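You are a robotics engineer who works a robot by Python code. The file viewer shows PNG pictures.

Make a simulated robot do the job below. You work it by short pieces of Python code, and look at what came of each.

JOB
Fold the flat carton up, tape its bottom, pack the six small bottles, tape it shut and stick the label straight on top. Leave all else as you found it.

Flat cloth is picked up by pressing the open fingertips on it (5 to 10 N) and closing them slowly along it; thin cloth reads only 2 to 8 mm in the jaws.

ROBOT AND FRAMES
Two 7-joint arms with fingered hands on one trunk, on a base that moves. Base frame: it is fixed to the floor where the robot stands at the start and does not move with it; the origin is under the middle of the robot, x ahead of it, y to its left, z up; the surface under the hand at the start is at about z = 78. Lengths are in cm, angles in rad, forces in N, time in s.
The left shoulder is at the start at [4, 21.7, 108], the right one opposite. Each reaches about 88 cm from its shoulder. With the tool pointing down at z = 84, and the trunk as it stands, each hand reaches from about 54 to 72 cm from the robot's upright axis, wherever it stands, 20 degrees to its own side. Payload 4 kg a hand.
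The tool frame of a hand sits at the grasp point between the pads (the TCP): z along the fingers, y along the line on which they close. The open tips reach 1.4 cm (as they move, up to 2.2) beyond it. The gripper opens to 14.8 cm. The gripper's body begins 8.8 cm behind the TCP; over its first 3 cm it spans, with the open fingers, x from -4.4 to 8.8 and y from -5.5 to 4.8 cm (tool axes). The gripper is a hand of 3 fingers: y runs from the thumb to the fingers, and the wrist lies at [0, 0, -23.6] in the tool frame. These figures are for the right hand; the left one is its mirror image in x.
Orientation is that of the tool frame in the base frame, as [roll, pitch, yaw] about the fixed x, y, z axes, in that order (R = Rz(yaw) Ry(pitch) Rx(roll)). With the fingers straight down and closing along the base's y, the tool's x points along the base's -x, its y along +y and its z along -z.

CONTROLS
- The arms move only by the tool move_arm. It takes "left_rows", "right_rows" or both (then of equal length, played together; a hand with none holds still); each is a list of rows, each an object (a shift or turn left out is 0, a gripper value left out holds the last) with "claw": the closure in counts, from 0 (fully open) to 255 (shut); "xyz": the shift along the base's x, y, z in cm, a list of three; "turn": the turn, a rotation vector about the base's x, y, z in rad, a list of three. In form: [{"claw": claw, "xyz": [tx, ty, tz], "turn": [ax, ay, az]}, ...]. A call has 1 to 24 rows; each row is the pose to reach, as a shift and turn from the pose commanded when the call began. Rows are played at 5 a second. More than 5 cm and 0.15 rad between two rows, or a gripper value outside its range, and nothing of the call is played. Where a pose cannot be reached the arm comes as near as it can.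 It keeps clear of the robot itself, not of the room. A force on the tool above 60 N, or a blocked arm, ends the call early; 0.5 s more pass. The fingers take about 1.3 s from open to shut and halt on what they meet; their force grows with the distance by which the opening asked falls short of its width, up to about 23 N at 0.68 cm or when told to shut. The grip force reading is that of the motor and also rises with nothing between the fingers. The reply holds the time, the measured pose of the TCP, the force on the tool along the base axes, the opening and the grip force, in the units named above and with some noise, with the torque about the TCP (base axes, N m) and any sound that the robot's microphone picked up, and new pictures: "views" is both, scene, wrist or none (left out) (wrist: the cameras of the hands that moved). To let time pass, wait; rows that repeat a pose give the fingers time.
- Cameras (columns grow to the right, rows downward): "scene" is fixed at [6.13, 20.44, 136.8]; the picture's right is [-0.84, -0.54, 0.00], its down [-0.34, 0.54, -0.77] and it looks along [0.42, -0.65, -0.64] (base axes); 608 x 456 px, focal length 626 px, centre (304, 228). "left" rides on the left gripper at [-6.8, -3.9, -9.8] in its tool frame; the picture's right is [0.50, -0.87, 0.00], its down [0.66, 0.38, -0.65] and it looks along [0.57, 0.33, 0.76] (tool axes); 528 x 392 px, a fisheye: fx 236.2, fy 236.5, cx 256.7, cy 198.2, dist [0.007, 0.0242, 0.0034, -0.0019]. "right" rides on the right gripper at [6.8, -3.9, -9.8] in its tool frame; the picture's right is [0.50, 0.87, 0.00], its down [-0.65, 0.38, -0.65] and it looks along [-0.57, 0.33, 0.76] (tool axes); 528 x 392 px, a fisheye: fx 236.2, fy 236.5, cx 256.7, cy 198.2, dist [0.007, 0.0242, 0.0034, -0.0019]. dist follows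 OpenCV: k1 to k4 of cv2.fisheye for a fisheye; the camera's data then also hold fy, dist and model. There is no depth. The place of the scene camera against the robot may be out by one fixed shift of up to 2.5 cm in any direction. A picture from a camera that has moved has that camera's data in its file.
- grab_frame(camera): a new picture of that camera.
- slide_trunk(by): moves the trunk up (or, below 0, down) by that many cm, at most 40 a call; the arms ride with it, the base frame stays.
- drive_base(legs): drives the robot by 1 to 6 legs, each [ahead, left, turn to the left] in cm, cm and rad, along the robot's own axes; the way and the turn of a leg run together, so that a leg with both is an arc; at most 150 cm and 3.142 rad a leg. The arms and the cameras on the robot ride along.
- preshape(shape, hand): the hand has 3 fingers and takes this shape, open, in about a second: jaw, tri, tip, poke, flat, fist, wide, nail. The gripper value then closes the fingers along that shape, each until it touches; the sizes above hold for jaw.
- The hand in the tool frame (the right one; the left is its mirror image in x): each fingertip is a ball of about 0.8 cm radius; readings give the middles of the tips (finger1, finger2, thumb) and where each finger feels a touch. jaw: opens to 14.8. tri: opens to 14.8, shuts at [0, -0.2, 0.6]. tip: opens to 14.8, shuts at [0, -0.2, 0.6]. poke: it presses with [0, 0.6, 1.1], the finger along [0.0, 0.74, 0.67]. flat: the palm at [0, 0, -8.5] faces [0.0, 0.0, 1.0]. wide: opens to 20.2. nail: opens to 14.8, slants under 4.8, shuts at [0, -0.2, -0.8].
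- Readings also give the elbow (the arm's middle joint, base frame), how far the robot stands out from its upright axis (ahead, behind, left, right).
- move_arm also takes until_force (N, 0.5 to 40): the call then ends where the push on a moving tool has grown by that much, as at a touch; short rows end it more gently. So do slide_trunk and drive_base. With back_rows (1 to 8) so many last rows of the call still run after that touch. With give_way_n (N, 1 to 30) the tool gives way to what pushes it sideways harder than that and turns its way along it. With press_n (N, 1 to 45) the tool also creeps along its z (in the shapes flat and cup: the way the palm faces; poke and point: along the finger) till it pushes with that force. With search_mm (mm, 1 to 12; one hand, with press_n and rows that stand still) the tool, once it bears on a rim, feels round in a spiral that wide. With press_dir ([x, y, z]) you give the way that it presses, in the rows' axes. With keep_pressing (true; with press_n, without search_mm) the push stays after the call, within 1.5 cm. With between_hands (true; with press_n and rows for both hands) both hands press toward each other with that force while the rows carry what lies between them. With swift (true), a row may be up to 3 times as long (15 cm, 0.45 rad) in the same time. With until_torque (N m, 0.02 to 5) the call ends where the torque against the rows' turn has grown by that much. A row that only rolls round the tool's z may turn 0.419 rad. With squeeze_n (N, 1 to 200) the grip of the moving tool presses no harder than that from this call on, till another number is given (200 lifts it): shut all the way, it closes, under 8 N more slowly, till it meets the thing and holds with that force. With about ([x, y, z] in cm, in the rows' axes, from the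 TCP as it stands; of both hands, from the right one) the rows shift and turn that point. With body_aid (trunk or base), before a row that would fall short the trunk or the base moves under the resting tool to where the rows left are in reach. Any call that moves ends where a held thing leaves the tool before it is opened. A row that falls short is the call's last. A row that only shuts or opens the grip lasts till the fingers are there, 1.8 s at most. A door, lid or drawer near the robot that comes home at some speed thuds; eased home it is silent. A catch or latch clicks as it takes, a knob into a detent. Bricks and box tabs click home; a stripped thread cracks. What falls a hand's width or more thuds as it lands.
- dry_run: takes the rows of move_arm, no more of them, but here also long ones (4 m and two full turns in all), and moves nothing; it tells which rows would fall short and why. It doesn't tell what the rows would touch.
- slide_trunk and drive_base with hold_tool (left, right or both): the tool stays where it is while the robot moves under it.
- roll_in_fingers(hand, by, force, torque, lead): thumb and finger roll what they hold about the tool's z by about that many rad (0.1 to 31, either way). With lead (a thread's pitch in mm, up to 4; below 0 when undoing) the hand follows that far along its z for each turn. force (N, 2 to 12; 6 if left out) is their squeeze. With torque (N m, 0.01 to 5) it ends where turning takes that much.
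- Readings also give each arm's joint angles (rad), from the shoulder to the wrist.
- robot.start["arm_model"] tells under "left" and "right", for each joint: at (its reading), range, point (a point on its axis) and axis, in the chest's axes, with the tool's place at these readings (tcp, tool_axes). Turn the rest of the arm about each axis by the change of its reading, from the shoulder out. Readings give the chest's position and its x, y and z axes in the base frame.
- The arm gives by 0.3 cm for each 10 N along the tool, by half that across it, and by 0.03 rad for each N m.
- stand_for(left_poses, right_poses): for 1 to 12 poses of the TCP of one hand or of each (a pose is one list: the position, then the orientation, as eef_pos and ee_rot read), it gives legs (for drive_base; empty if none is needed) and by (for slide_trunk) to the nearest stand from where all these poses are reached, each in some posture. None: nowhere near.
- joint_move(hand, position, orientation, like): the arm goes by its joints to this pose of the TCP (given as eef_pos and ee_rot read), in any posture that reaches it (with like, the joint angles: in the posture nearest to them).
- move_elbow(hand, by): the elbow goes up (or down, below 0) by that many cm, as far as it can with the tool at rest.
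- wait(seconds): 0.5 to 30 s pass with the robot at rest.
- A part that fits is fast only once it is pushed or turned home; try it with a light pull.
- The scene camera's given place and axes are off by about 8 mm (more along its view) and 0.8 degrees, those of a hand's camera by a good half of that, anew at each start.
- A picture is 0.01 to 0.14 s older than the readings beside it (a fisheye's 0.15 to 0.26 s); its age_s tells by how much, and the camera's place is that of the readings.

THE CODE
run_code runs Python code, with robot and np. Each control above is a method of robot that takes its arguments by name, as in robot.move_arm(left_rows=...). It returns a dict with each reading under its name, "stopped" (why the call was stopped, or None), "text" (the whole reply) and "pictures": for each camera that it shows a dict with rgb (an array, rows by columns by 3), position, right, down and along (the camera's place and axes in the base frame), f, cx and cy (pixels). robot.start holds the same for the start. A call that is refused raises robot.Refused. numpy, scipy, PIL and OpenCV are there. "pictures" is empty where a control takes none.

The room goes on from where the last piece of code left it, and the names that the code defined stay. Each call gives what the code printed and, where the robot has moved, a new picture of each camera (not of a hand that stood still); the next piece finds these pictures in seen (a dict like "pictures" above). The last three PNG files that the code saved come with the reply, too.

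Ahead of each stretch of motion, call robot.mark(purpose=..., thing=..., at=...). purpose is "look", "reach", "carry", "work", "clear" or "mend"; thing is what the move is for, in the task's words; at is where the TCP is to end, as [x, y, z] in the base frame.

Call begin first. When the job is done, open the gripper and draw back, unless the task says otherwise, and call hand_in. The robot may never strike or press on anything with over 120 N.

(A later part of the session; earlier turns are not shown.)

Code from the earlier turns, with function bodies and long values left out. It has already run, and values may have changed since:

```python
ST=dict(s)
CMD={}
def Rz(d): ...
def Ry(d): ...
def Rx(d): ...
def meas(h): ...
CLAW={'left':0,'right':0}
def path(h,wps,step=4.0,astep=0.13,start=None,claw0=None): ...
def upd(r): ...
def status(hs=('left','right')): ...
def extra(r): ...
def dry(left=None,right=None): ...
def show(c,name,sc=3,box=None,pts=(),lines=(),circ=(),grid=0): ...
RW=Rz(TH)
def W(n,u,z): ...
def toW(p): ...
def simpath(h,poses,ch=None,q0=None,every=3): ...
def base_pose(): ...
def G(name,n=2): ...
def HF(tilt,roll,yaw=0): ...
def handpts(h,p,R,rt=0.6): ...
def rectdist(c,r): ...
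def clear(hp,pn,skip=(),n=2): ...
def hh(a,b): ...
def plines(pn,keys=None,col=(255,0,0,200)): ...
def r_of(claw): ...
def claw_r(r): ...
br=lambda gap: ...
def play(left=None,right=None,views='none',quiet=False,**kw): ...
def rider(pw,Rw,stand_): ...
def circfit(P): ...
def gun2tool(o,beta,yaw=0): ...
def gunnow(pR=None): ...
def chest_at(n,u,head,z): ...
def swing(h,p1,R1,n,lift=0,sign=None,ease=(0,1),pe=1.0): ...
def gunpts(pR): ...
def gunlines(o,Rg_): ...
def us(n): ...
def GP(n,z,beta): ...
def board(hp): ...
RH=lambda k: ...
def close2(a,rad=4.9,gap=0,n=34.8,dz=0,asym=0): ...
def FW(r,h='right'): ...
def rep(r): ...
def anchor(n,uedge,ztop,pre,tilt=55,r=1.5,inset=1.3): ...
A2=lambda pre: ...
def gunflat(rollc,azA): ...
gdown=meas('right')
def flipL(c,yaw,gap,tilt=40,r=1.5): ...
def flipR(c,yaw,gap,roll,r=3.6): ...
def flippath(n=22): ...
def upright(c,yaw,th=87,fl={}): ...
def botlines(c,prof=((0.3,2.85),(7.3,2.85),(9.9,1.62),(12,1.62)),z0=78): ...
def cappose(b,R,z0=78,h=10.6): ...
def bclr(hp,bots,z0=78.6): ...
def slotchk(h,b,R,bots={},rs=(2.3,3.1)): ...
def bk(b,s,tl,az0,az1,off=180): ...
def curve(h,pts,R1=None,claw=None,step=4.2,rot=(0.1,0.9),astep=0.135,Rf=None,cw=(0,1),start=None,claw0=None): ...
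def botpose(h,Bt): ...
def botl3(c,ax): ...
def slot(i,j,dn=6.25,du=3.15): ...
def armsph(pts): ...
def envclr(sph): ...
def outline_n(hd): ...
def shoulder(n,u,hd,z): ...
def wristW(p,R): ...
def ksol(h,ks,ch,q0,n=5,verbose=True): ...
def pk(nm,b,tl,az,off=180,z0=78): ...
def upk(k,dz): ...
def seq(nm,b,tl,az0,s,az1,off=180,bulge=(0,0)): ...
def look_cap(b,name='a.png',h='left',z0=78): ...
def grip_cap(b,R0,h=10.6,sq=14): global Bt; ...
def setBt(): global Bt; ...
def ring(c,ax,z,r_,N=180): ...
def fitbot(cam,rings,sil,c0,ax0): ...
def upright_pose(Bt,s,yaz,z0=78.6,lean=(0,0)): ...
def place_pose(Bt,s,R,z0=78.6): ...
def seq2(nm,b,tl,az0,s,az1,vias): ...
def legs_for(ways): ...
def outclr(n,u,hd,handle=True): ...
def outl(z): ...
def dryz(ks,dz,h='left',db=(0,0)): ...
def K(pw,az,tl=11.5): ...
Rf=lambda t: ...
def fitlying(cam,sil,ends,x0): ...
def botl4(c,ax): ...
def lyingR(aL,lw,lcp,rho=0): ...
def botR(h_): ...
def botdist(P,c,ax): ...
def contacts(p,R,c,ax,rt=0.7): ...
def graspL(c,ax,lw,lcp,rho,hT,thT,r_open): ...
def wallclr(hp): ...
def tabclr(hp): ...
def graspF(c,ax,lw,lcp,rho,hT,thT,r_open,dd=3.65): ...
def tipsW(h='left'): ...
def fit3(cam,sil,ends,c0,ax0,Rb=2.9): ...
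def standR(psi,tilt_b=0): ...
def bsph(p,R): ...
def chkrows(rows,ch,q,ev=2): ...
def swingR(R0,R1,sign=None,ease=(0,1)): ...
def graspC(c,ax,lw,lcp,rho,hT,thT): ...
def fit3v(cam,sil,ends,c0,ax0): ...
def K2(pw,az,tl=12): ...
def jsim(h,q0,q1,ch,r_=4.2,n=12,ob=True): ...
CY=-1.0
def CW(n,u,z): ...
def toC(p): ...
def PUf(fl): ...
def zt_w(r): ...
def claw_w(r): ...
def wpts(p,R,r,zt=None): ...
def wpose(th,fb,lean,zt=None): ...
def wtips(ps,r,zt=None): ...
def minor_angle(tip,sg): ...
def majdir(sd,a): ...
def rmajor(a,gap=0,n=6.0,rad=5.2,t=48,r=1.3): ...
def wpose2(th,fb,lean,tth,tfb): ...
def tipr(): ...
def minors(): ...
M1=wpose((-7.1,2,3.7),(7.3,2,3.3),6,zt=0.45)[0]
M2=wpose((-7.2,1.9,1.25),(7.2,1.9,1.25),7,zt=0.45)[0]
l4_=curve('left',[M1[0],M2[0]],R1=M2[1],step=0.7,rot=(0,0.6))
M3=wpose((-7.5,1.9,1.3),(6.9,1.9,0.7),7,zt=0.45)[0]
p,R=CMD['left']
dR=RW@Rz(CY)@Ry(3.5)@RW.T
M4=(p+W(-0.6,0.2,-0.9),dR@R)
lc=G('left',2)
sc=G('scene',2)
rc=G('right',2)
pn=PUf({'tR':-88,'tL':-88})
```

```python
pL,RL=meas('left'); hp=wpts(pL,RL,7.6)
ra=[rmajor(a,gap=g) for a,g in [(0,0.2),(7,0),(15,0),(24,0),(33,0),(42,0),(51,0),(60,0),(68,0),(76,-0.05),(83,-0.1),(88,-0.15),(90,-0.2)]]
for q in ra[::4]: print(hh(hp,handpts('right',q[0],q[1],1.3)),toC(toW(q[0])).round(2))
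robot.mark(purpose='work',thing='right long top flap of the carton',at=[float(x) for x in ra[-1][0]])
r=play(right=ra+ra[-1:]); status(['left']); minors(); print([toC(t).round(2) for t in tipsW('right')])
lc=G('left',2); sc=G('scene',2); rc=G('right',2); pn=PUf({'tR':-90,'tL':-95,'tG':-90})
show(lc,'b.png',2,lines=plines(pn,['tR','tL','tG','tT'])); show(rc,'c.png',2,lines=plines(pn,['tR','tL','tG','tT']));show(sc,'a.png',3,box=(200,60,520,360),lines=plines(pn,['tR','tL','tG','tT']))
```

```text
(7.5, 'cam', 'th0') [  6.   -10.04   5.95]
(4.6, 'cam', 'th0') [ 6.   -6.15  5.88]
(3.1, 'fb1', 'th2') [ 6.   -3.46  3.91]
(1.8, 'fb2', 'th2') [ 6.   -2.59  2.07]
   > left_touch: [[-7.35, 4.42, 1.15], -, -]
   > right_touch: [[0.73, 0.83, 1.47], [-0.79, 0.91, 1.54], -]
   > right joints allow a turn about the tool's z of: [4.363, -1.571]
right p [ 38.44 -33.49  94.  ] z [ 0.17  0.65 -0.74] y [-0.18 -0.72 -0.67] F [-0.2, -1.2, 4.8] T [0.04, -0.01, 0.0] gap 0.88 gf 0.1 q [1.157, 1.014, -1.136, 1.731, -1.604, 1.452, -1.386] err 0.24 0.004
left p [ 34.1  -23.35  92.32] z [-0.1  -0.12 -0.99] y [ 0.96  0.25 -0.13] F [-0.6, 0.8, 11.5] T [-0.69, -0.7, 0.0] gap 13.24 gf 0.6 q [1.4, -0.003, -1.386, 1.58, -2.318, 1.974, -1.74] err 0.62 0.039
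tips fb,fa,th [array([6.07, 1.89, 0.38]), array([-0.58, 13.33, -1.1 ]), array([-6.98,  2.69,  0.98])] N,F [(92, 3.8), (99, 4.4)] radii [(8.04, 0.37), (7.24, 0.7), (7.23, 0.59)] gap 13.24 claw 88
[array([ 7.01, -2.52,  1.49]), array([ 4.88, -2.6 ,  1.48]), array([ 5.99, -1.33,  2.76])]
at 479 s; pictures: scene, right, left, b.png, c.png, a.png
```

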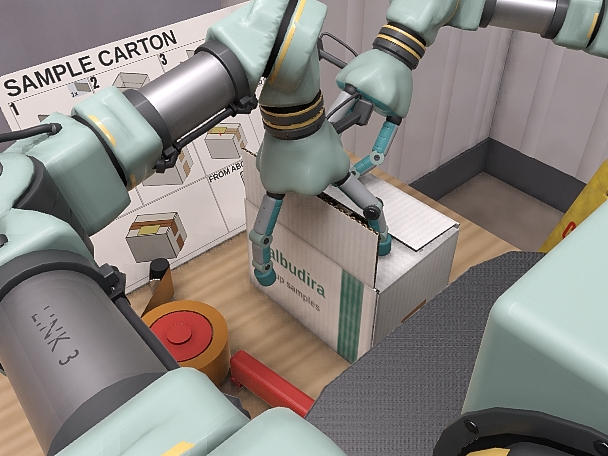

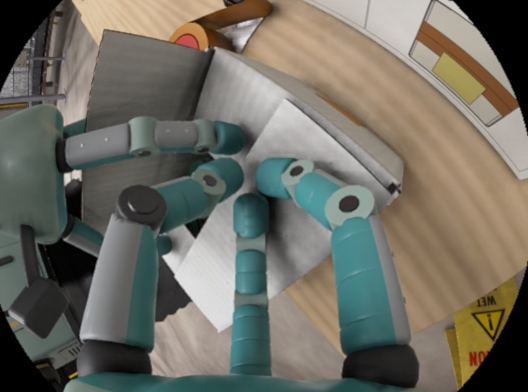

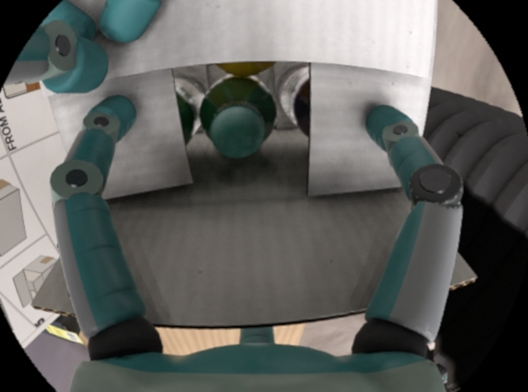

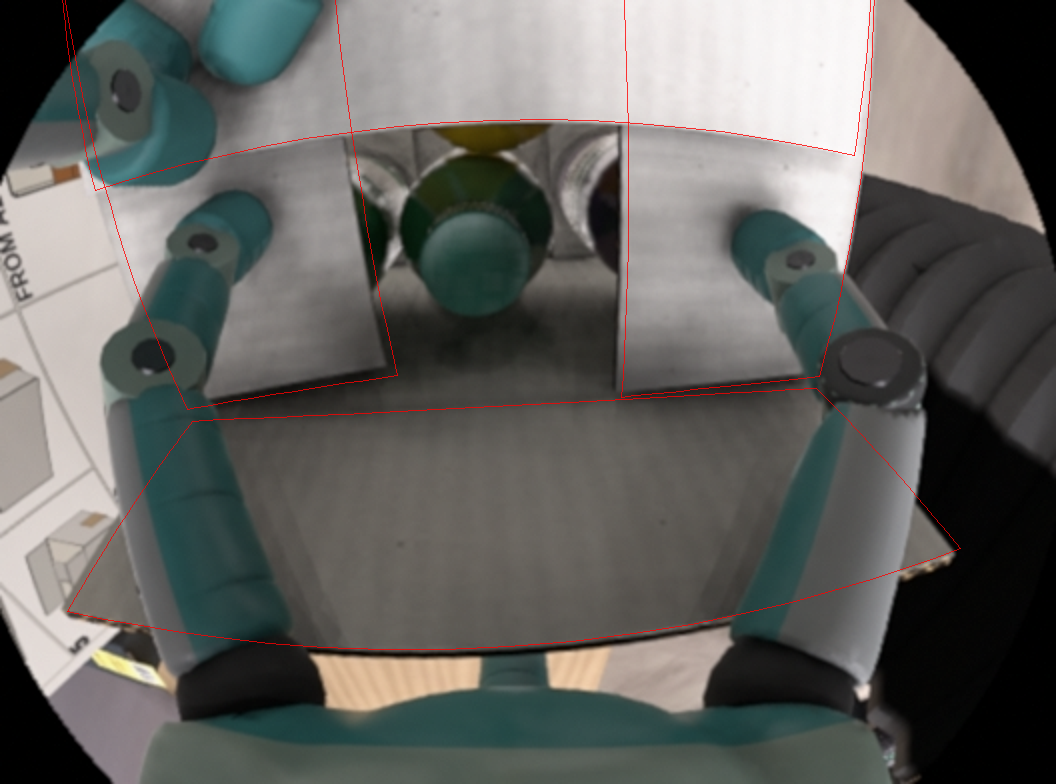

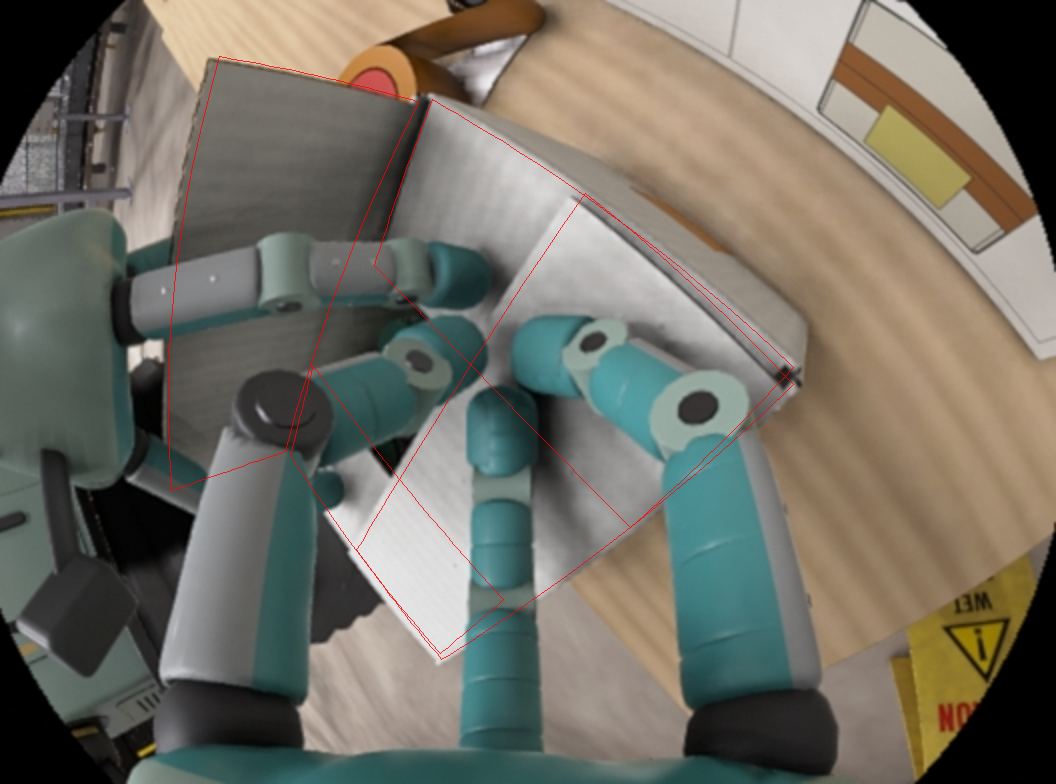

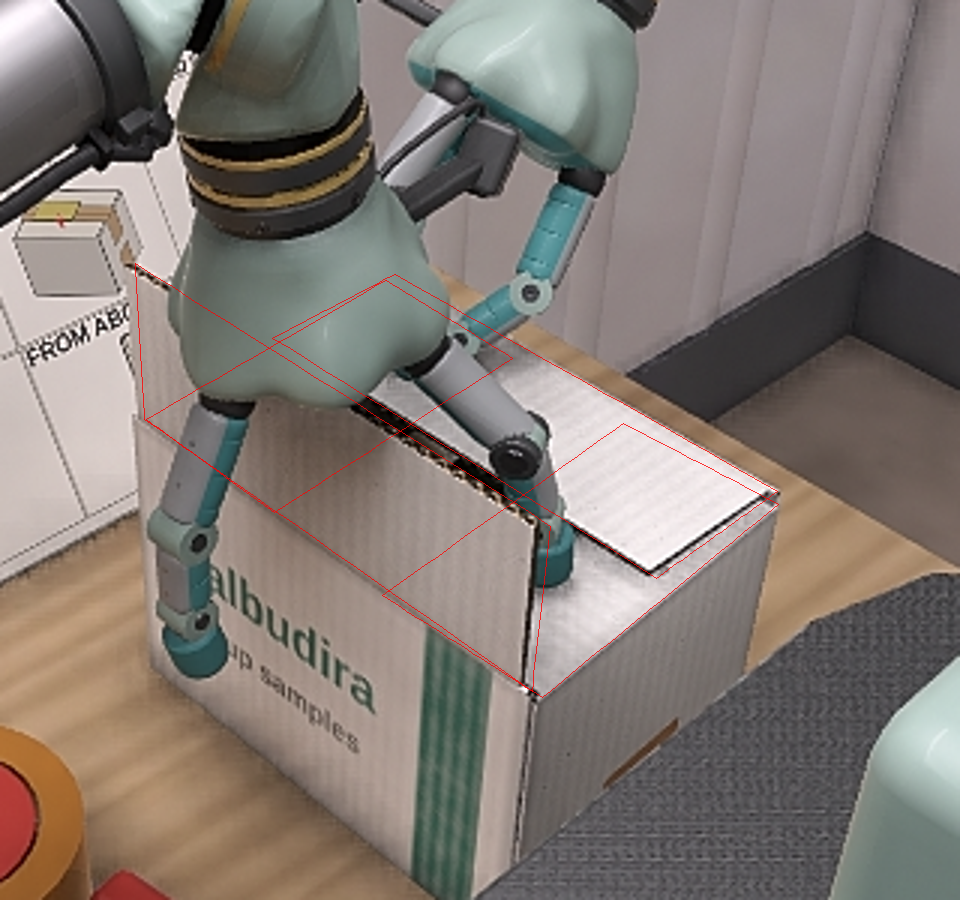

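```python
def RLn(lean): return RW@Rz(CY)@Rx(-lean)@RW.T@HF(0,30)
def lc_pose(c,lean,r): R=RLn(lean); return (W(*CW(*c))-R[:,2]*0.7,R,claw_w(r))
def lmajor(a,gap=0,n=-2.5,rad=5.2,lean=45,r=1.4):
    h,e,nr=majdir('T',a); R=RLn(lean); rect=PUf({'tT':-a})['tT']
    c=h+e*rad+[n,0,0]; off=2.5
    for i in range(6):
        p=W(*CW(*(c+nr*off)))-R[:,2]*0.6
        d=min(rectdist(x,rect)-rr-0.13 for x,rr,nm in handpts('left',p,R,r)); off-=d-gap
    return (W(*CW(*(c+nr*off)))-R[:,2]*0.6,R,claw_w(r))
def rw_(claw): return 0.8+10*(1-claw/255)
wp=[lc_pose((-0.8,6.3,2.2),9,7.0),lc_pose((-1.2,6.6,5.0),15,6.2),lc_pose((-1.7,7.2,7.8),23,5.0),lc_pose((-2.2,8.6,9.3),32,3.6),lc_pose((-2.5,10.2,9.0),40,2.3),lc_pose((-2.5,10.6,7.4),44,1.6),lmajor(0,gap=1.1)]
l5_=path('left',wp,step=2.0,astep=0.09)
pn=PUf({'tR':-90,'tL':-95,'tG':-90,'tT':1.5}); pR,RR=meas('right'); hr=handpts('right',pR,RR,1.3)
for q in l5_:
    print(toC(toW(q[0])).round(1),'r %.1f'%rw_(q[2]),clear(handpts('left',q[0],q[1],rw_(q[2])),{'tT':pn['tT']},n=1),clear(handpts('left',q[0],q[1],min(7.2,rw_(q[2])+1.2)),{'tT':pn['tT']},n=1),hh(handpts('left',q[0],q[1],rw_(q[2])),hr))
la=[lmajor(a,gap=g) for a,g in [(0,0.2),(7,0),(15,0),(24,0),(33,0),(42,0),(51,0),(60,0),(68,0),(76,-0.05),(83,-0.15),(88,-0.25),(90,-0.35)]]
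for q in la[::3]: print(toC(toW(q[0])).round(2),hh(handpts('left',q[0],q[1],1.4),hr))
dry(left=l5_+la)
```

```text
[-0.9  6.3  1.5] r 7.2 [(1.7, 'fb0', 'tT')] [(1.7, 'fb0', 'tT')] (2.2, 'fb2', 'th2')
[-0.8  6.4  2.9] r 7.0 [(2.2, 'fb0', 'tT')] [(2.2, 'fb0', 'tT')] (2.2, 'fb2', 'th2')
[-1.   6.6  4.3] r 6.6 [(2.2, 'fb1', 'tT')] [(2.3, 'fb1', 'tT')] (2.8, 'fb2', 'th2')
[-1.2  6.8  5.7] r 6.2 [(2.3, 'fb1', 'tT')] [(2.6, 'fb1', 'tT')] (3.5, 'fb2', 'th1')
[-1.5  7.1  7.1] r 5.6 [(2.0, 'fb2', 'tT')] [(2.6, 'fb2', 'tT')] (4.5, 'fb2', 'th1')
[-1.7  7.5  8.4] r 5.0 [(1.9, 'fb2', 'tT')] [(2.5, 'fb2', 'tT')] (5.6, 'fb2', 'th0')
[-2.   8.2  9.2] r 4.3 [(1.5, 'fb2', 'tT')] [(2.0, 'fb2', 'tT')] (7.1, 'fb2', 'th0')
[-2.2  9.   9.9] r 3.6 [(1.7, 'fb2', 'tT')] [(2.1, 'fb2', 'tT')] (8.5, 'fb2', 'th0')
[-2.4  9.8  9.7] r 2.9 [(1.5, 'fb2', 'tT')] [(1.8, 'fb2', 'tT')] (9.8, 'fb2', 'th0')
[-2.5 10.6  9.5] r 2.3 [(1.8, 'fb2', 'tT')] [(1.9, 'fb2', 'tT')] (11.1, 'fb2', 'th0')
[-2.5 11.1  7.9] r 1.6 [(1.5, 'fb2', 'tT')] [(1.2, 'fb2', 'tT')] (11.8, 'fb2', 'th1')
[-2.5 10.8  6.9] r 1.5 [(1.2, 'fb2', 'tT')] [(0.7, 'fb2', 'tT')] (11.5, 'fb2', 'th1')
[-2.5 10.5  5.9] r 1.4 [(0.9, 'fb2', 'tT')] [(0.5, 'fb2', 'tT')] (11.3, 'fb2', 'th1')
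[-2.5   9.59  5.92] (10.5, 'fb2', 'th1')
[-2.5   6.92  6.02] (8.5, 'fb1', 'th1')
[-2.5   4.55  4.95] (6.6, 'fb1', 'th1')
[-2.5   3.19  3.69] (5.6, 'fb1', 'th1')
[-2.5   2.61  2.45] (5.1, 'fb0', 'th1')
every row is in reach
left fingertips at the last pose, as now bent (base frame): [[37.4, -31.3, 96.9], [32.7, -22.0, 88.6], [24.8, -27.9, 96.3]]
at 479 s; pictures: scene
```

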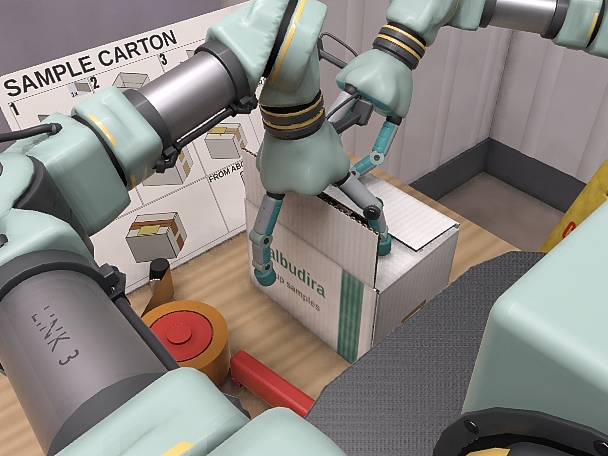

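```python
robot.mark(purpose='reach',thing='left long top flap of the carton',at=[float(x) for x in l5_[-1][0]])
r=play(left=l5_,squeeze_n=200); status(['right']); print(tipr(),[toC(t).round(2) for t in tipsW('left')])
rad_=[x[0] for x in tipr()]
if not r['stopped'] and max(rad_)<2.2 and np.linalg.norm(ST['left_ft_force'])<2.5:
    robot.mark(purpose='work',thing='left long top flap of the carton',at=[float(x) for x in la[-1][0]])
    r=play(left=la+la[-1:]); status(['right']); print([toC(t).round(2) for t in tipsW('left')],[toC(t).round(2) for t in tipsW('right')])
lc=G('left',2); sc=G('scene',2); rc=G('right',2); pn=PUf({'tR':-90,'tL':-90,'tG':-90,'tT':-90})
show(lc,'b.png',2,lines=plines(pn,['R','L','tG','tT'])); show(rc,'c.png',2,lines=plines(pn,['R','L','tG','tT']));show(sc,'a.png',3,box=(200,60,520,360),lines=plines(pn,['R','T','tG','tT']))
```

```text
> right_touch: [[0.8, 1.06, 1.5], [-0.75, 1.04, 1.53], -]
   > left joints allow a turn about the tool's z of: [1.571, -5.061]
left p [ 33.24 -18.62  97.59] z [-0.17 -0.69 -0.71] y [ 0.92  0.13 -0.36] F [1.1, -0.1, -0.4] T [0.01, -0.02, 0.0] gap 1.36 gf 0.0 q [1.009, 0.358, -0.934, 2.084, -2.292, 1.648, -1.649] err 0.22 0.004
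right p [ 38.49 -33.47  93.97] z [ 0.16  0.65 -0.74] y [-0.18 -0.72 -0.67] F [-0.1, -1.1, 5.8] T [0.03, 0.02, -0.01] gap 0.95 gf 0.0 q [1.152, 1.016, -1.134, 1.733, -1.602, 1.449, -1.388] err 0.23 0.004
[(1.03, 0.44), (1.01, 0.3), (1.23, 0.51)] [array([-1.76,  9.97,  5.94]), array([-2.66, 11.14,  4.96]), array([-3.71,  9.83,  5.98])]
   > left_touch: [-, [2.85, 1.65, -0.14], -]
   > right_touch: [[0.79, 0.84, 1.47], [-0.76, 0.93, 1.58], -]
   > left joints allow a turn about the tool's z of: [3.491, -5.061]
left p [ 31.61 -26.28  94.66] z [-0.17 -0.69 -0.71] y [ 0.93  0.13 -0.35] F [1.3, 3.7, 10.7] T [0.31, -0.08, -0.04] gap 1.03 gf 0.1 q [0.998, 0.175, -1.047, 1.941, -2.421, 1.58, -1.604] err 0.56 0.004
right p [ 38.54 -33.38  94.03] z [ 0.17  0.65 -0.74] y [-0.18 -0.72 -0.67] F [0.8, -0.4, 4.1] T [0.05, -0.02, -0.01] gap 0.92 gf 0.0 q [1.154, 1.016, -1.134, 1.731, -1.602, 1.45, -1.388] err 0.33 0.004
[array([-1.17,  1.88,  3.03]), array([-2.3 ,  3.22,  1.78]), array([-3.59,  1.87,  2.94])] [array([ 7.14, -2.4 ,  1.47]), array([ 4.91, -2.47,  1.5 ]), array([ 6.06, -1.2 ,  2.79])]
at 485 s; pictures: scene, left, b.png, c.png, a.png
```

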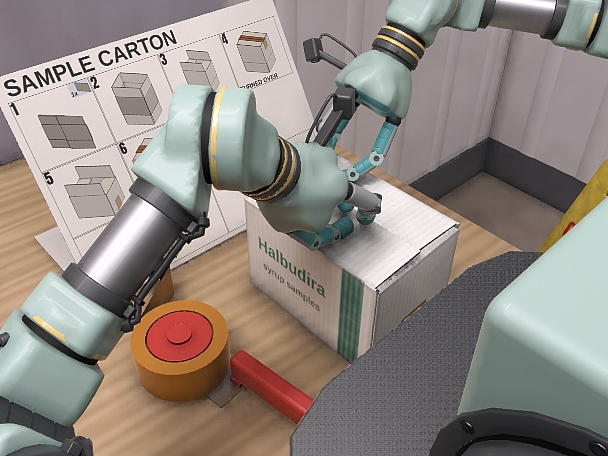

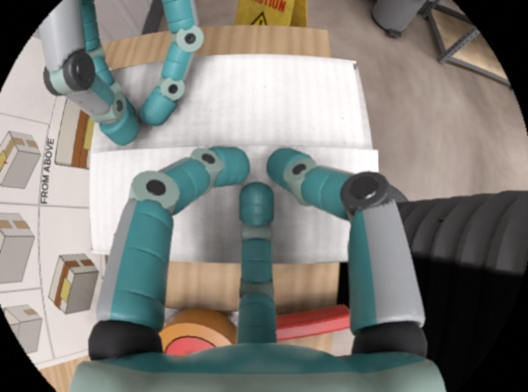

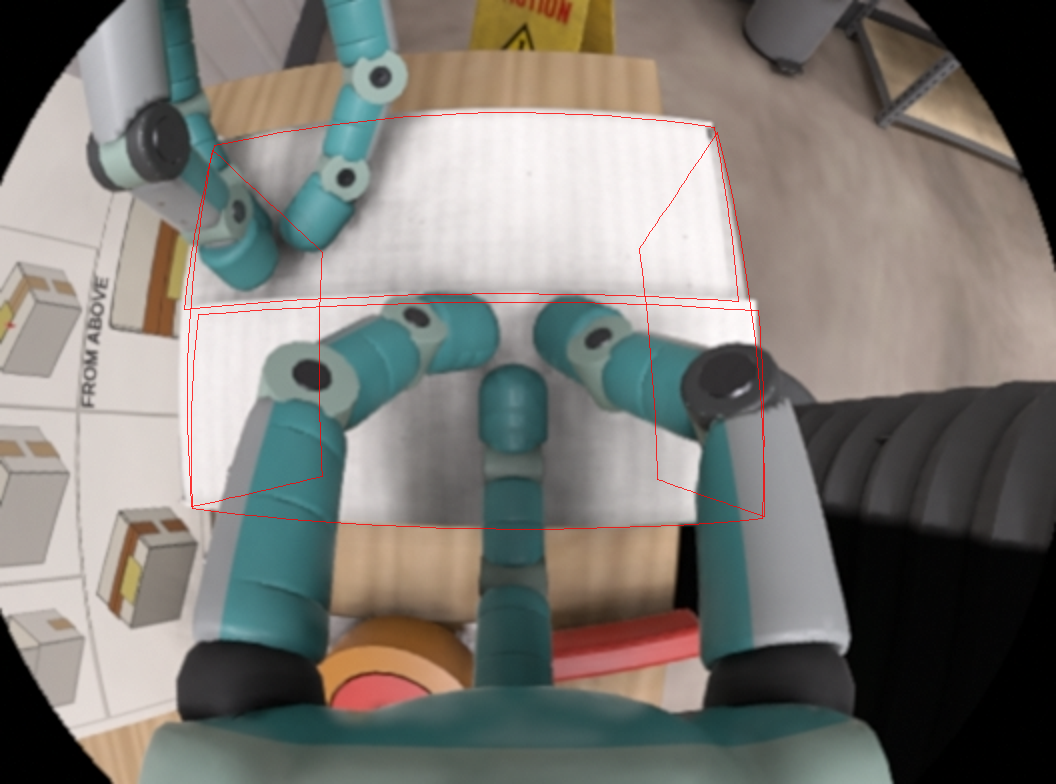

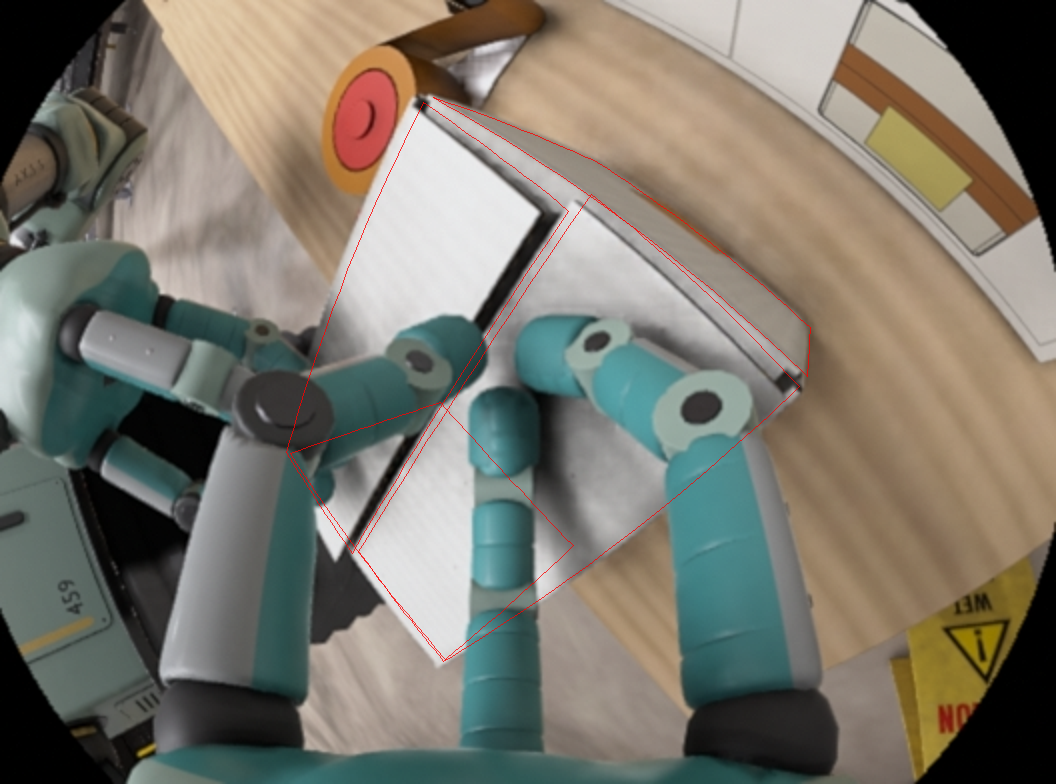

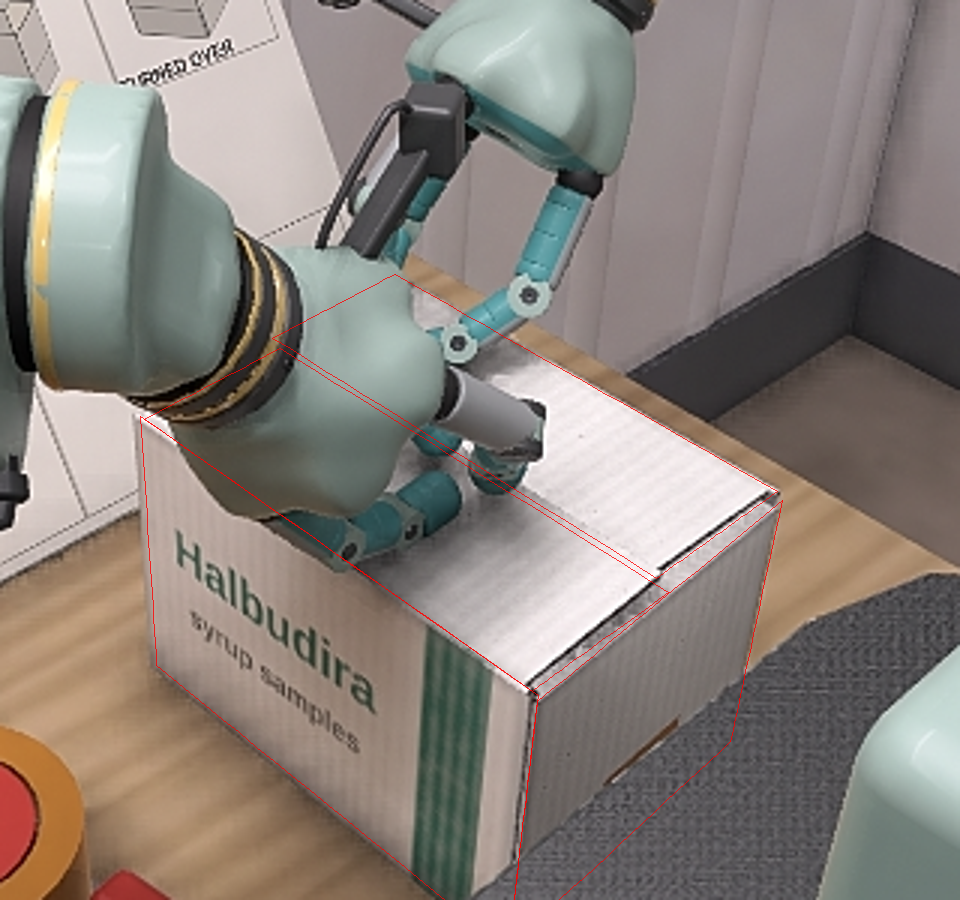

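```python
print(toW(gdown[0]),np.degrees(np.arctan2(*toW(gdown[1][:,1])[[1,0]])))
pn45=PUf({'tR':-88,'tL':-88,'tG':-42,'tT':-42})
LP=(W(34,23,106),HF(8,90,270))
l6_=curve('left',[W(*CW(-2.5,5.2,5.9)),W(*CW(-3,10.5,10.0)),W(35,6,105),LP[0]],R1=LP[1],step=2.9,rot=(0.2,1.0))
gpre=(gdown[0]+[0,0,12],gdown[1])
Rf_=swingR(CMD['right'][1],gdown[1],sign=1,ease=(0,0.8))
r6_=curve('right',[W(*CW(6,-5.0,5.9)),W(*CW(6,-6,11)),W(45,-22,107.5),W(44.6,-10,106),W(44.5,-2,100),gpre[0]],Rf=Rf_,claw=claw_r(7.3),step=3.5,rot=(0.12,0.97),cw=(0.3,0.85),astep=0.145)
print(len(l6_),len(r6_))
for i in range(0,len(r6_),2):
    q=r6_[i]; l=l6_[min(i,len(l6_)-1)]; hr=handpts('right',q[0],q[1],r_of(q[2])); hl=handpts('left',l[0],l[1],1.4)
    print(i,toW(q[0]).round(0),clear(hr,pn45,n=1),clear(hl,pn45,n=1),hh(hl,hr),envclr(hr),wristW(q[0],q[1]).round(0))
dry(left=l6_,right=r6_+[(gdown[0],gdown[1],claw_r(7.3))])
q=simpath('right',r6_+[gdown],every=5)
ZT=92.15
def us(n): return -21.35-(n-39.05)*np.tan(np.radians(1.0))
ks=[('gdown',*gdown),('up',gdown[0]+[0,0,20],gdown[1]),('mid',*gun2tool((60,-12,103),55)),('pre',*GP(53,93,8)[:2]),('wall',*GP(50.8,87,2)[:2]),('top',*GP(50,93.3,0)[:2]),('46',*GP(46,93.3,-9)[:2]),('39',*GP(39,93.3,20)[:2])]
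for dz in (0,-5):
    b,h=base_pose(); ksol('right',ks,chest_at(toW(b)[0],toW(b)[1],0,116.9+dz),q)
```

```text
[44.51  0.48 80.81] 110.70734247955055
tilt 42 roll 159
16 24
0 [ 45. -25.  95.] [(-1.0, 'th2', 'tG')] [(-1.1, 'fb2', 'tT')] (7.2, 'fb1', 'th1') (16.7, 'fa0', 'board') [ 45. -41. 113.]
2 [ 45. -27.  99.] [(1.3, 'th2', 'tG')] [(4.6, 'fb2', 'tT')] (11.8, 'fb2', 'th2') (18.5, 'fa0', 'board') [ 45. -43. 117.]
4 [ 45. -27. 103.] [(4.7, 'fa2', 'tG')] [(9.7, 'th2', 'tT')] (17.3, 'fb2', 'th2') (19.8, 'cam', 'board') [ 45. -42. 122.]
6 [ 45. -25. 106.] [(6.7, 'fa2', 'tG')] [(14.5, 'th2', 'tT')] (21.1, 'fb2', 'th2') (20.8, 'cam', 'board') [ 45. -38. 126.]
8 [ 45. -22. 107.] [(7.6, 'fa2', 'tG')] [(19.1, 'th2', 'T')] (21.8, 'cam', 'fb0') (21.6, 'cam', 'board') [ 45. -32. 129.]
10 [ 45. -18. 107.] [(7.2, 'fa2', 'tT')] [(23.9, 'th2', 'T')] (21.1, 'cam', 'fb0') (22.3, 'cam', 'board') [ 45. -26. 129.]
12 [ 45. -14. 107.] [(6.8, 'fa2', 'tT')] [(29.0, 'th2', 'T')] (20.8, 'cam', 'fb0') (21.6, 'th2', 'board') [ 45. -20. 129.]
14 [ 45. -10. 106.] [(7.8, 'fa2', 'tT')] [(34.1, 'th1', 'T')] (21.0, 'cam', 'fb0') (20.4, 'th2', 'board') [ 45. -14. 129.]
16 [ 45.  -6. 104.] [(9.5, 'fa2', 'tT')] [(36.5, 'th1', 'tR')] (19.7, 'cam', 'fb0') (19.1, 'th2', 'board') [ 45.  -9. 128.]
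18 [ 45.  -3. 102.] [(10.1, 'th2', 'tT')] [(36.5, 'th1', 'tR')] (17.7, 'cam', 'palm') (17.9, 'th2', 'board') [ 45.  -4. 125.]
20 [44. -1. 98.] [(8.2, 'th2', 'T')] [(36.5, 'th1', 'tR')] (15.2, 'cam', 'body') (17.1, 'th2', 'board') [ 45.  -1. 122.]
22 [45.  0. 95.] [(6.7, 'th2', 'T')] [(36.5, 'th1', 'tR')] (13.3, 'cam', 'body') (15.7, 'fb2', 'board') [ 45.  -0. 118.]
every row is in reach
left fingertips at the last pose, as now bent (base frame): [[39.7, 15.1, 105.3], [37.6, 15.4, 105.3], [38.1, 13.3, 105.6]]
right fingertips at the last pose, as now bent (base frame): [[42.3, -9.0, 80.1], [44.5, -8.7, 80.1], [43.7, -10.8, 80.1]]
0 q [ 1.18  1.04 -1.14  1.7  -1.58  1.5  -1.44] err 0.0 0.00 elbowW [ 20. -54. 110.] wristW [ 45. -41. 113.]
5 q [ 1.48  1.02 -1.2   1.7  -1.68  1.77 -0.97] err 0.0 0.00 elbowW [ 22. -54. 116.] wristW [ 45. -40. 124.]
10 q [ 1.68  0.76 -1.33  1.76 -1.83  1.86  0.01] err 0.0 0.00 elbowW [ 29. -47. 121.] wristW [ 45. -26. 129.]
15 q [ 1.78  0.44 -1.5   1.7  -1.92  1.9   0.9 ] err 0.0 0.00 elbowW [ 34. -37. 124.] wristW [ 45. -12. 129.]
20 q [ 1.73  0.18 -1.64  1.57 -1.99  1.85  1.69] err 0.0 0.00 elbowW [ 36. -28. 123.] wristW [ 45.  -1. 122.]
24 q [ 1.43  0.11 -1.78  1.46 -2.15  1.59  2.11] err 0.0 0.00 elbowW [ 37. -26. 111.] wristW [ 45.   0. 104.]
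gdown    [ 1.43  0.11 -1.78  1.47 -2.14  1.58  2.13] err 0.0 0.00 mg 0.51 j2 elb [ 37. -26. 111.] (18.5, 'wrist', 'board') (11.2, 'fb1', 'board')
up       [ 1.81  0.13 -1.68  1.52 -1.89  1.82  2.01] err 0.0 0.00 mg 0.53 j2 elb [ 36. -26. 125.] (28.4, 'wrist', 'board') (20.3, 'fb2', 'board')
mid      [ 1.14  0.64 -0.84  1.3  -0.99  1.34  1.93] err 0.0 0.00 mg 1.04 j2 elb [ 30. -45. 106.] (14.3, 'wrist', 'board') (15.3, 'body', 'board')
pre      [ 1.16  0.66 -1.08  0.83 -0.92  1.76  2.19] err 0.0 0.00 mg 0.80 j4 elb [ 29. -45. 106.] (8.9, 'wrist', 'board') (7.5, 'fb0', 'board')
wall     [ 1.09  0.63 -1.17  0.76 -0.88  1.79  2.12] err 0.0 0.00 mg 0.72 j4 elb [ 29. -44. 104.] (6.8, 'wrist', 'board') (5.4, 'fb0', 'board')
top      [ 1.18  0.73 -1.21  0.95 -0.76  1.65  2.32] err 0.0 0.00 mg 0.68 j7 elb [ 28. -47. 107.] (9.9, 'wrist', 'board') (8.8, 'fb0', 'board')
46       [ 1.2   0.82 -1.36  1.11 -0.59  1.53  2.45] err 0.0 0.00 mg 0.55 j7 elb [ 26. -49. 108.] (11.4, 'wrist', 'board') (10.7, 'fb0', 'board')
39       [ 1.07  1.16 -1.3   1.75 -0.44  1.17  2.07] err 0.0 0.00 mg 0.76 j4 elb [ 16. -57. 110.] (22.9, 'wrist', 'board') (22.2, 'fb0', 'board')
gdown    [ 1.52  0.12 -1.75  1.52 -2.09  1.65  2.12] err 0.0 0.00 mg 0.52 j2 elb [ 37. -26. 110.] (18.5, 'wrist', 'board') (11.2, 'fb1', 'board')
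up       [ 1.9   0.12 -1.66  1.47 -1.83  1.88  1.94] err 0.0 0.00 mg 0.52 j2 elb [ 35. -26. 124.] (28.4, 'wrist', 'board') (20.3, 'fb2', 'board')
mid      [ 1.23  0.64 -0.85  1.3  -0.99  1.33  2.02] err 0.0 0.00 mg 0.98 j7 elb [ 30. -45. 104.] (14.3, 'wrist', 'board') (15.3, 'body', 'board')
pre      [ 1.24  0.7  -1.09  0.91 -0.88  1.7   2.31] err 0.0 0.00 mg 0.70 j7 elb [ 29. -46. 104.] (8.9, 'wrist', 'board') (7.5, 'fb0', 'board')
wall     [ 1.17  0.7  -1.2   0.9  -0.79  1.69  2.25] err 0.0 0.00 mg 0.75 j7 elb [ 29. -46. 102.] (6.8, 'wrist', 'board') (5.4, 'fb0', 'board')
top      [ 1.29  0.78 -1.3   1.03 -0.67  1.59  2.41] err 0.0 0.00 mg 0.59 j7 elb [ 28. -48. 105.] (9.9, 'wrist', 'board') (8.8, 'fb0', 'board')
46       [ 1.35  0.86 -1.49  1.18 -0.48  1.48  2.5 ] err 0.0 0.00 mg 0.50 j7 elb [ 26. -50. 107.] (11.4, 'wrist', 'board') (10.7, 'fb0', 'board')
39       [ 1.3   1.2  -1.44  1.8  -0.36  1.14  2.13] err 0.0 0.00 mg 0.72 j4 elb [ 16. -58. 108.] (22.9, 'wrist', 'board') (22.2, 'fb0', 'board')
at 485 s; pictures: scene
```

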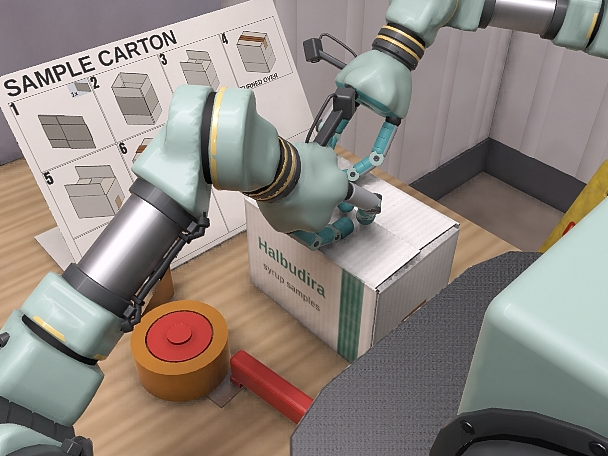

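```python
robot.mark(purpose='reach',thing='tape gun',at=[float(x) for x in gdown[0]])
r=play(left=l6_,right=r6_)
r=robot.preshape(shape='jaw',hand='left'); upd(r); CLAW['left']=0; extra(r); status()
sc=G('scene',3); rc=G('right',3); lc=G('left',2)
gl=gunlines(*gunnow(gdown))
show(rc,'c.png',2,lines=gl+plines(pn45,['T','tT','tG']));show(sc,'a.png',2,lines=gl+plines(pn45,['R','T','tG','tT'])); show(lc,'b.png',2,lines=gl)
```

```text
> left joints allow a turn about the tool's z of: [1.745, -4.538]
   > right joints allow a turn about the tool's z of: [1.396, -5.061]
left p [ 38.36  14.91 105.95] z [-0.03 -0.14 -0.99] y [ 0.22  0.96 -0.14] F [0.9, 0.0, 0.3] T [-0.01, 0.01, -0.03] gap 1.15 gf 0.1 q [1.497, 1.007, -0.984, 2.162, -2.173, 2.428, -1.274] err 0.17 0.003
right p [43.46 -9.62 92.84] z [-0.01  0.01 -1.  ] y [-0.13  0.99  0.01] F [-0.1, -0.4, -0.2] T [0.05, -0.01, 0.0] gap 12.93 gf 0.1 q [1.443, 0.131, -1.388, 1.55, -2.431, 2.14, 1.871] err 0.08 0.004
left p [ 38.35  14.92 105.94] z [-0.04 -0.14 -0.99] y [ 0.22  0.96 -0.14] F [0.8, -0.1, -0.3] T [0.04, -0.02, 0.0] gap 13.93 gf 0.0 q [1.497, 1.007, -0.984, 2.162, -2.173, 2.428, -1.274] err 0.18 0.004
right p [43.42 -9.64 92.81] z [-0.01  0.01 -1.  ] y [-0.13  0.99  0.01] F [0.2, 0.0, 0.2] T [0.01, -0.01, 0.0] gap 12.93 gf 0.1 q [1.443, 0.131, -1.388, 1.552, -2.431, 2.14, 1.871] err 0.11 0.004
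at 493 s; pictures: scene, right, left, c.png, a.png, b.png
```

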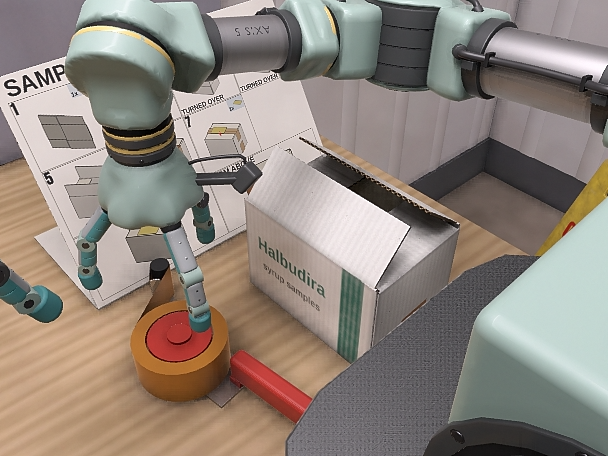

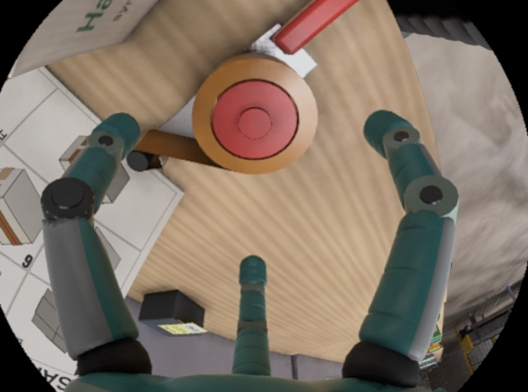

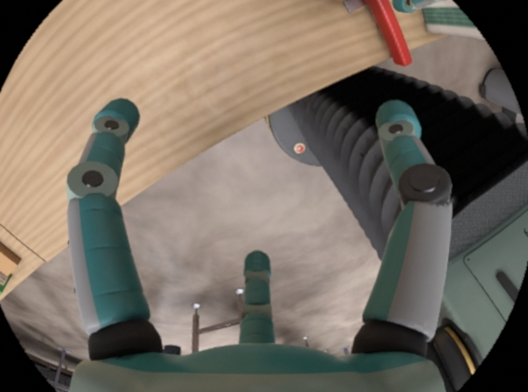

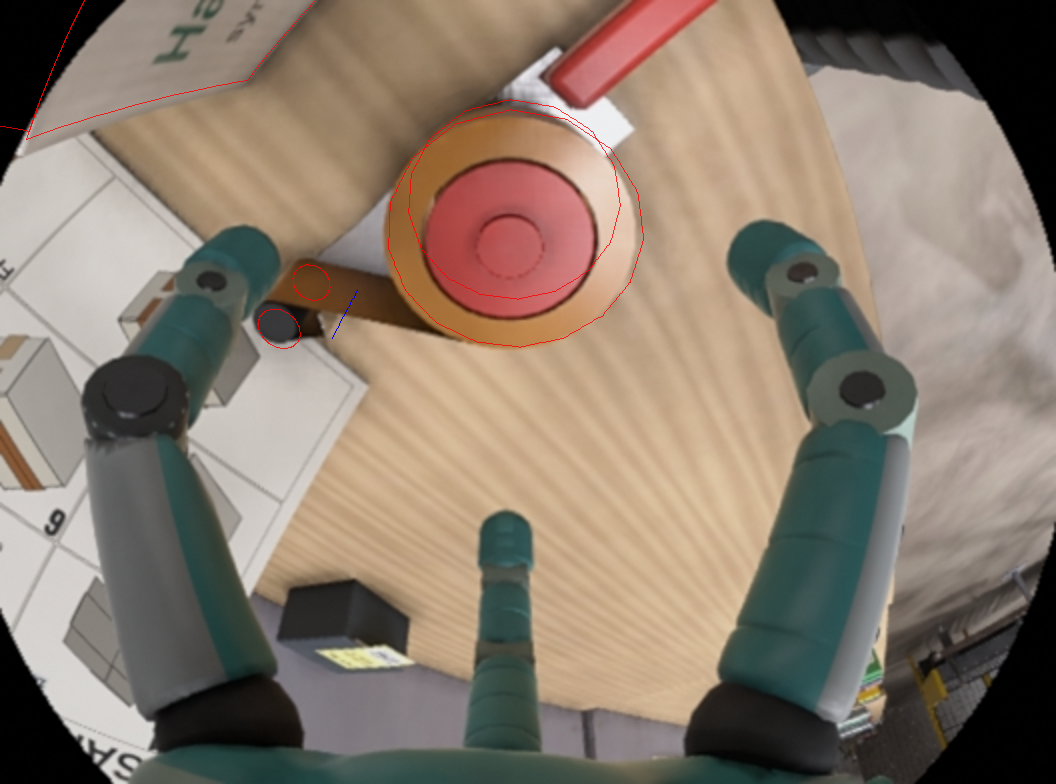

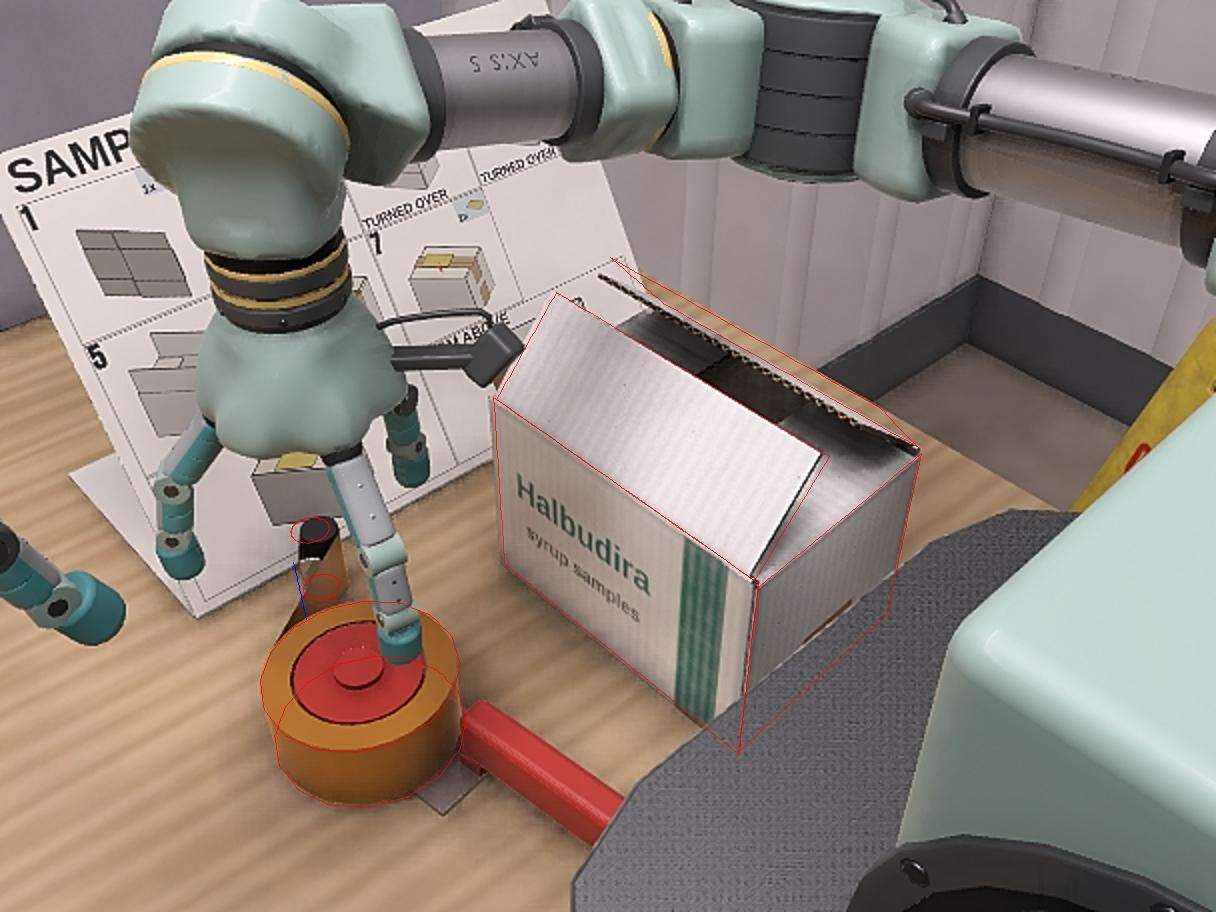

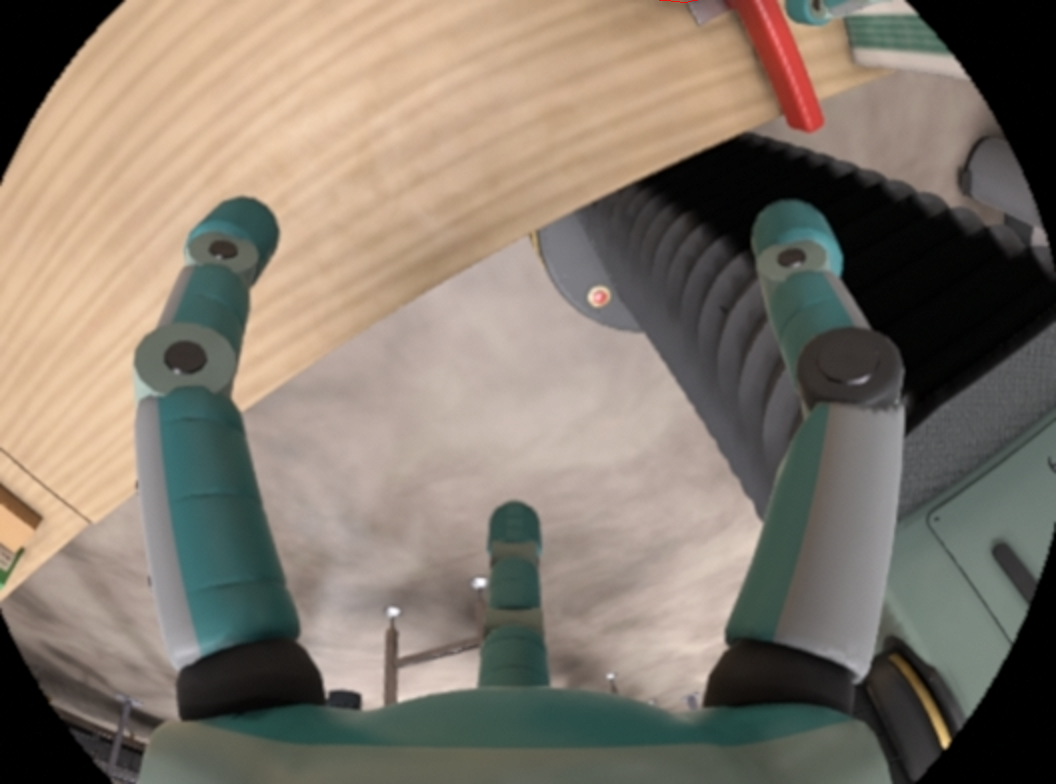

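```python
r=play(right=path('right',[(gdown[0]+[0,0,4],gdown[1],claw_r(7.3)),(gdown[0],gdown[1],claw_r(7.3),3)],step=3.0))
if not r['stopped'] and np.linalg.norm(ST['right_ft_force'])<3:
    r=play(right=[(gdown[0],gdown[1],255)]*3,squeeze_n=200)
    print(ST['right_fingertips'],[round(float(np.hypot(t[0],t[1])),2) for t in ST['right_fingertips']])
    rc0=G('right',3)
    r=play(right=path('right',[(gdown[0]+[0,0,1.2],None,255,2),(None,None,255,3)]))
    print(ST['right_fingertips'],[round(float(np.hypot(t[0],t[1])),2) for t in ST['right_fingertips']])
sc=G('scene',3); rc=G('right',3)
gl=gunlines(*gunnow())
show(rc,'c.png',2,lines=gl);show(sc,'a.png',4,box=(80,200,340,456),lines=gl)
```

```text
> right joints allow a turn about the tool's z of: [1.222, -5.236]
right p [43.47 -9.52 80.78] z [-0.01  0.01 -1.  ] y [-0.13  0.99  0.01] F [0.4, 0.1, 0.3] T [0.0, 0.02, 0.06] gap 12.93 gf 0.1 q [1.234, 0.124, -1.477, 1.475, -2.52, 1.927, 1.922] err 0.04 0.004
   > left_mean force: [-0.17, -0.05, 0.01]
   > right_mean force: [0.38, 0.08, -0.08]
   > right_touch: [[4.83, 2.78, 0.61], [-4.29, 2.52, 0.61], [0.12, -5.3, 0.61]]
   > right joints allow a turn about the tool's z of: [1.222, -5.236]
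right p [43.49 -9.53 80.76] z [-0.01  0.01 -1.  ] y [-0.13  0.99  0.01] F [1.5, -0.6, -0.4] T [0.06, 0.03, 0.02] gap 9.88 gf 22.9 q [1.234, 0.124, -1.475, 1.475, -2.52, 1.925, 1.92] err 0.05 0.004
[[5.19, 2.97, 0.57], [-4.87, 2.63, 0.62], [0.02, -5.81, 0.62]] [5.98, 5.53, 5.81]
   > left_mean force: [0.08, -0.01, 0.23]
   > right_mean force: [-0.32, 0.26, -3.79]
   > right_touch: [[4.8, 2.78, 0.65], [-4.31, 2.49, 0.65], [0.05, -5.29, 0.61]]
   > right joints allow a turn about the tool's z of: [1.222, -5.236]
right p [43.46 -9.5  81.93] z [-0.01  0.01 -1.  ] y [-0.13  0.99  0.01] F [-1.2, -0.3, -4.1] T [0.02, -0.05, 0.0] gap 9.88 gf 23.0 q [1.257, 0.127, -1.471, 1.494, -2.512, 1.946, 1.925] err 0.10 0.003
[[5.19, 2.97, 0.57], [-4.87, 2.63, 0.62], [0.02, -5.81, 0.62]] [5.98, 5.53, 5.81]
at 498 s; pictures: scene, right, left, c.png, a.png
```

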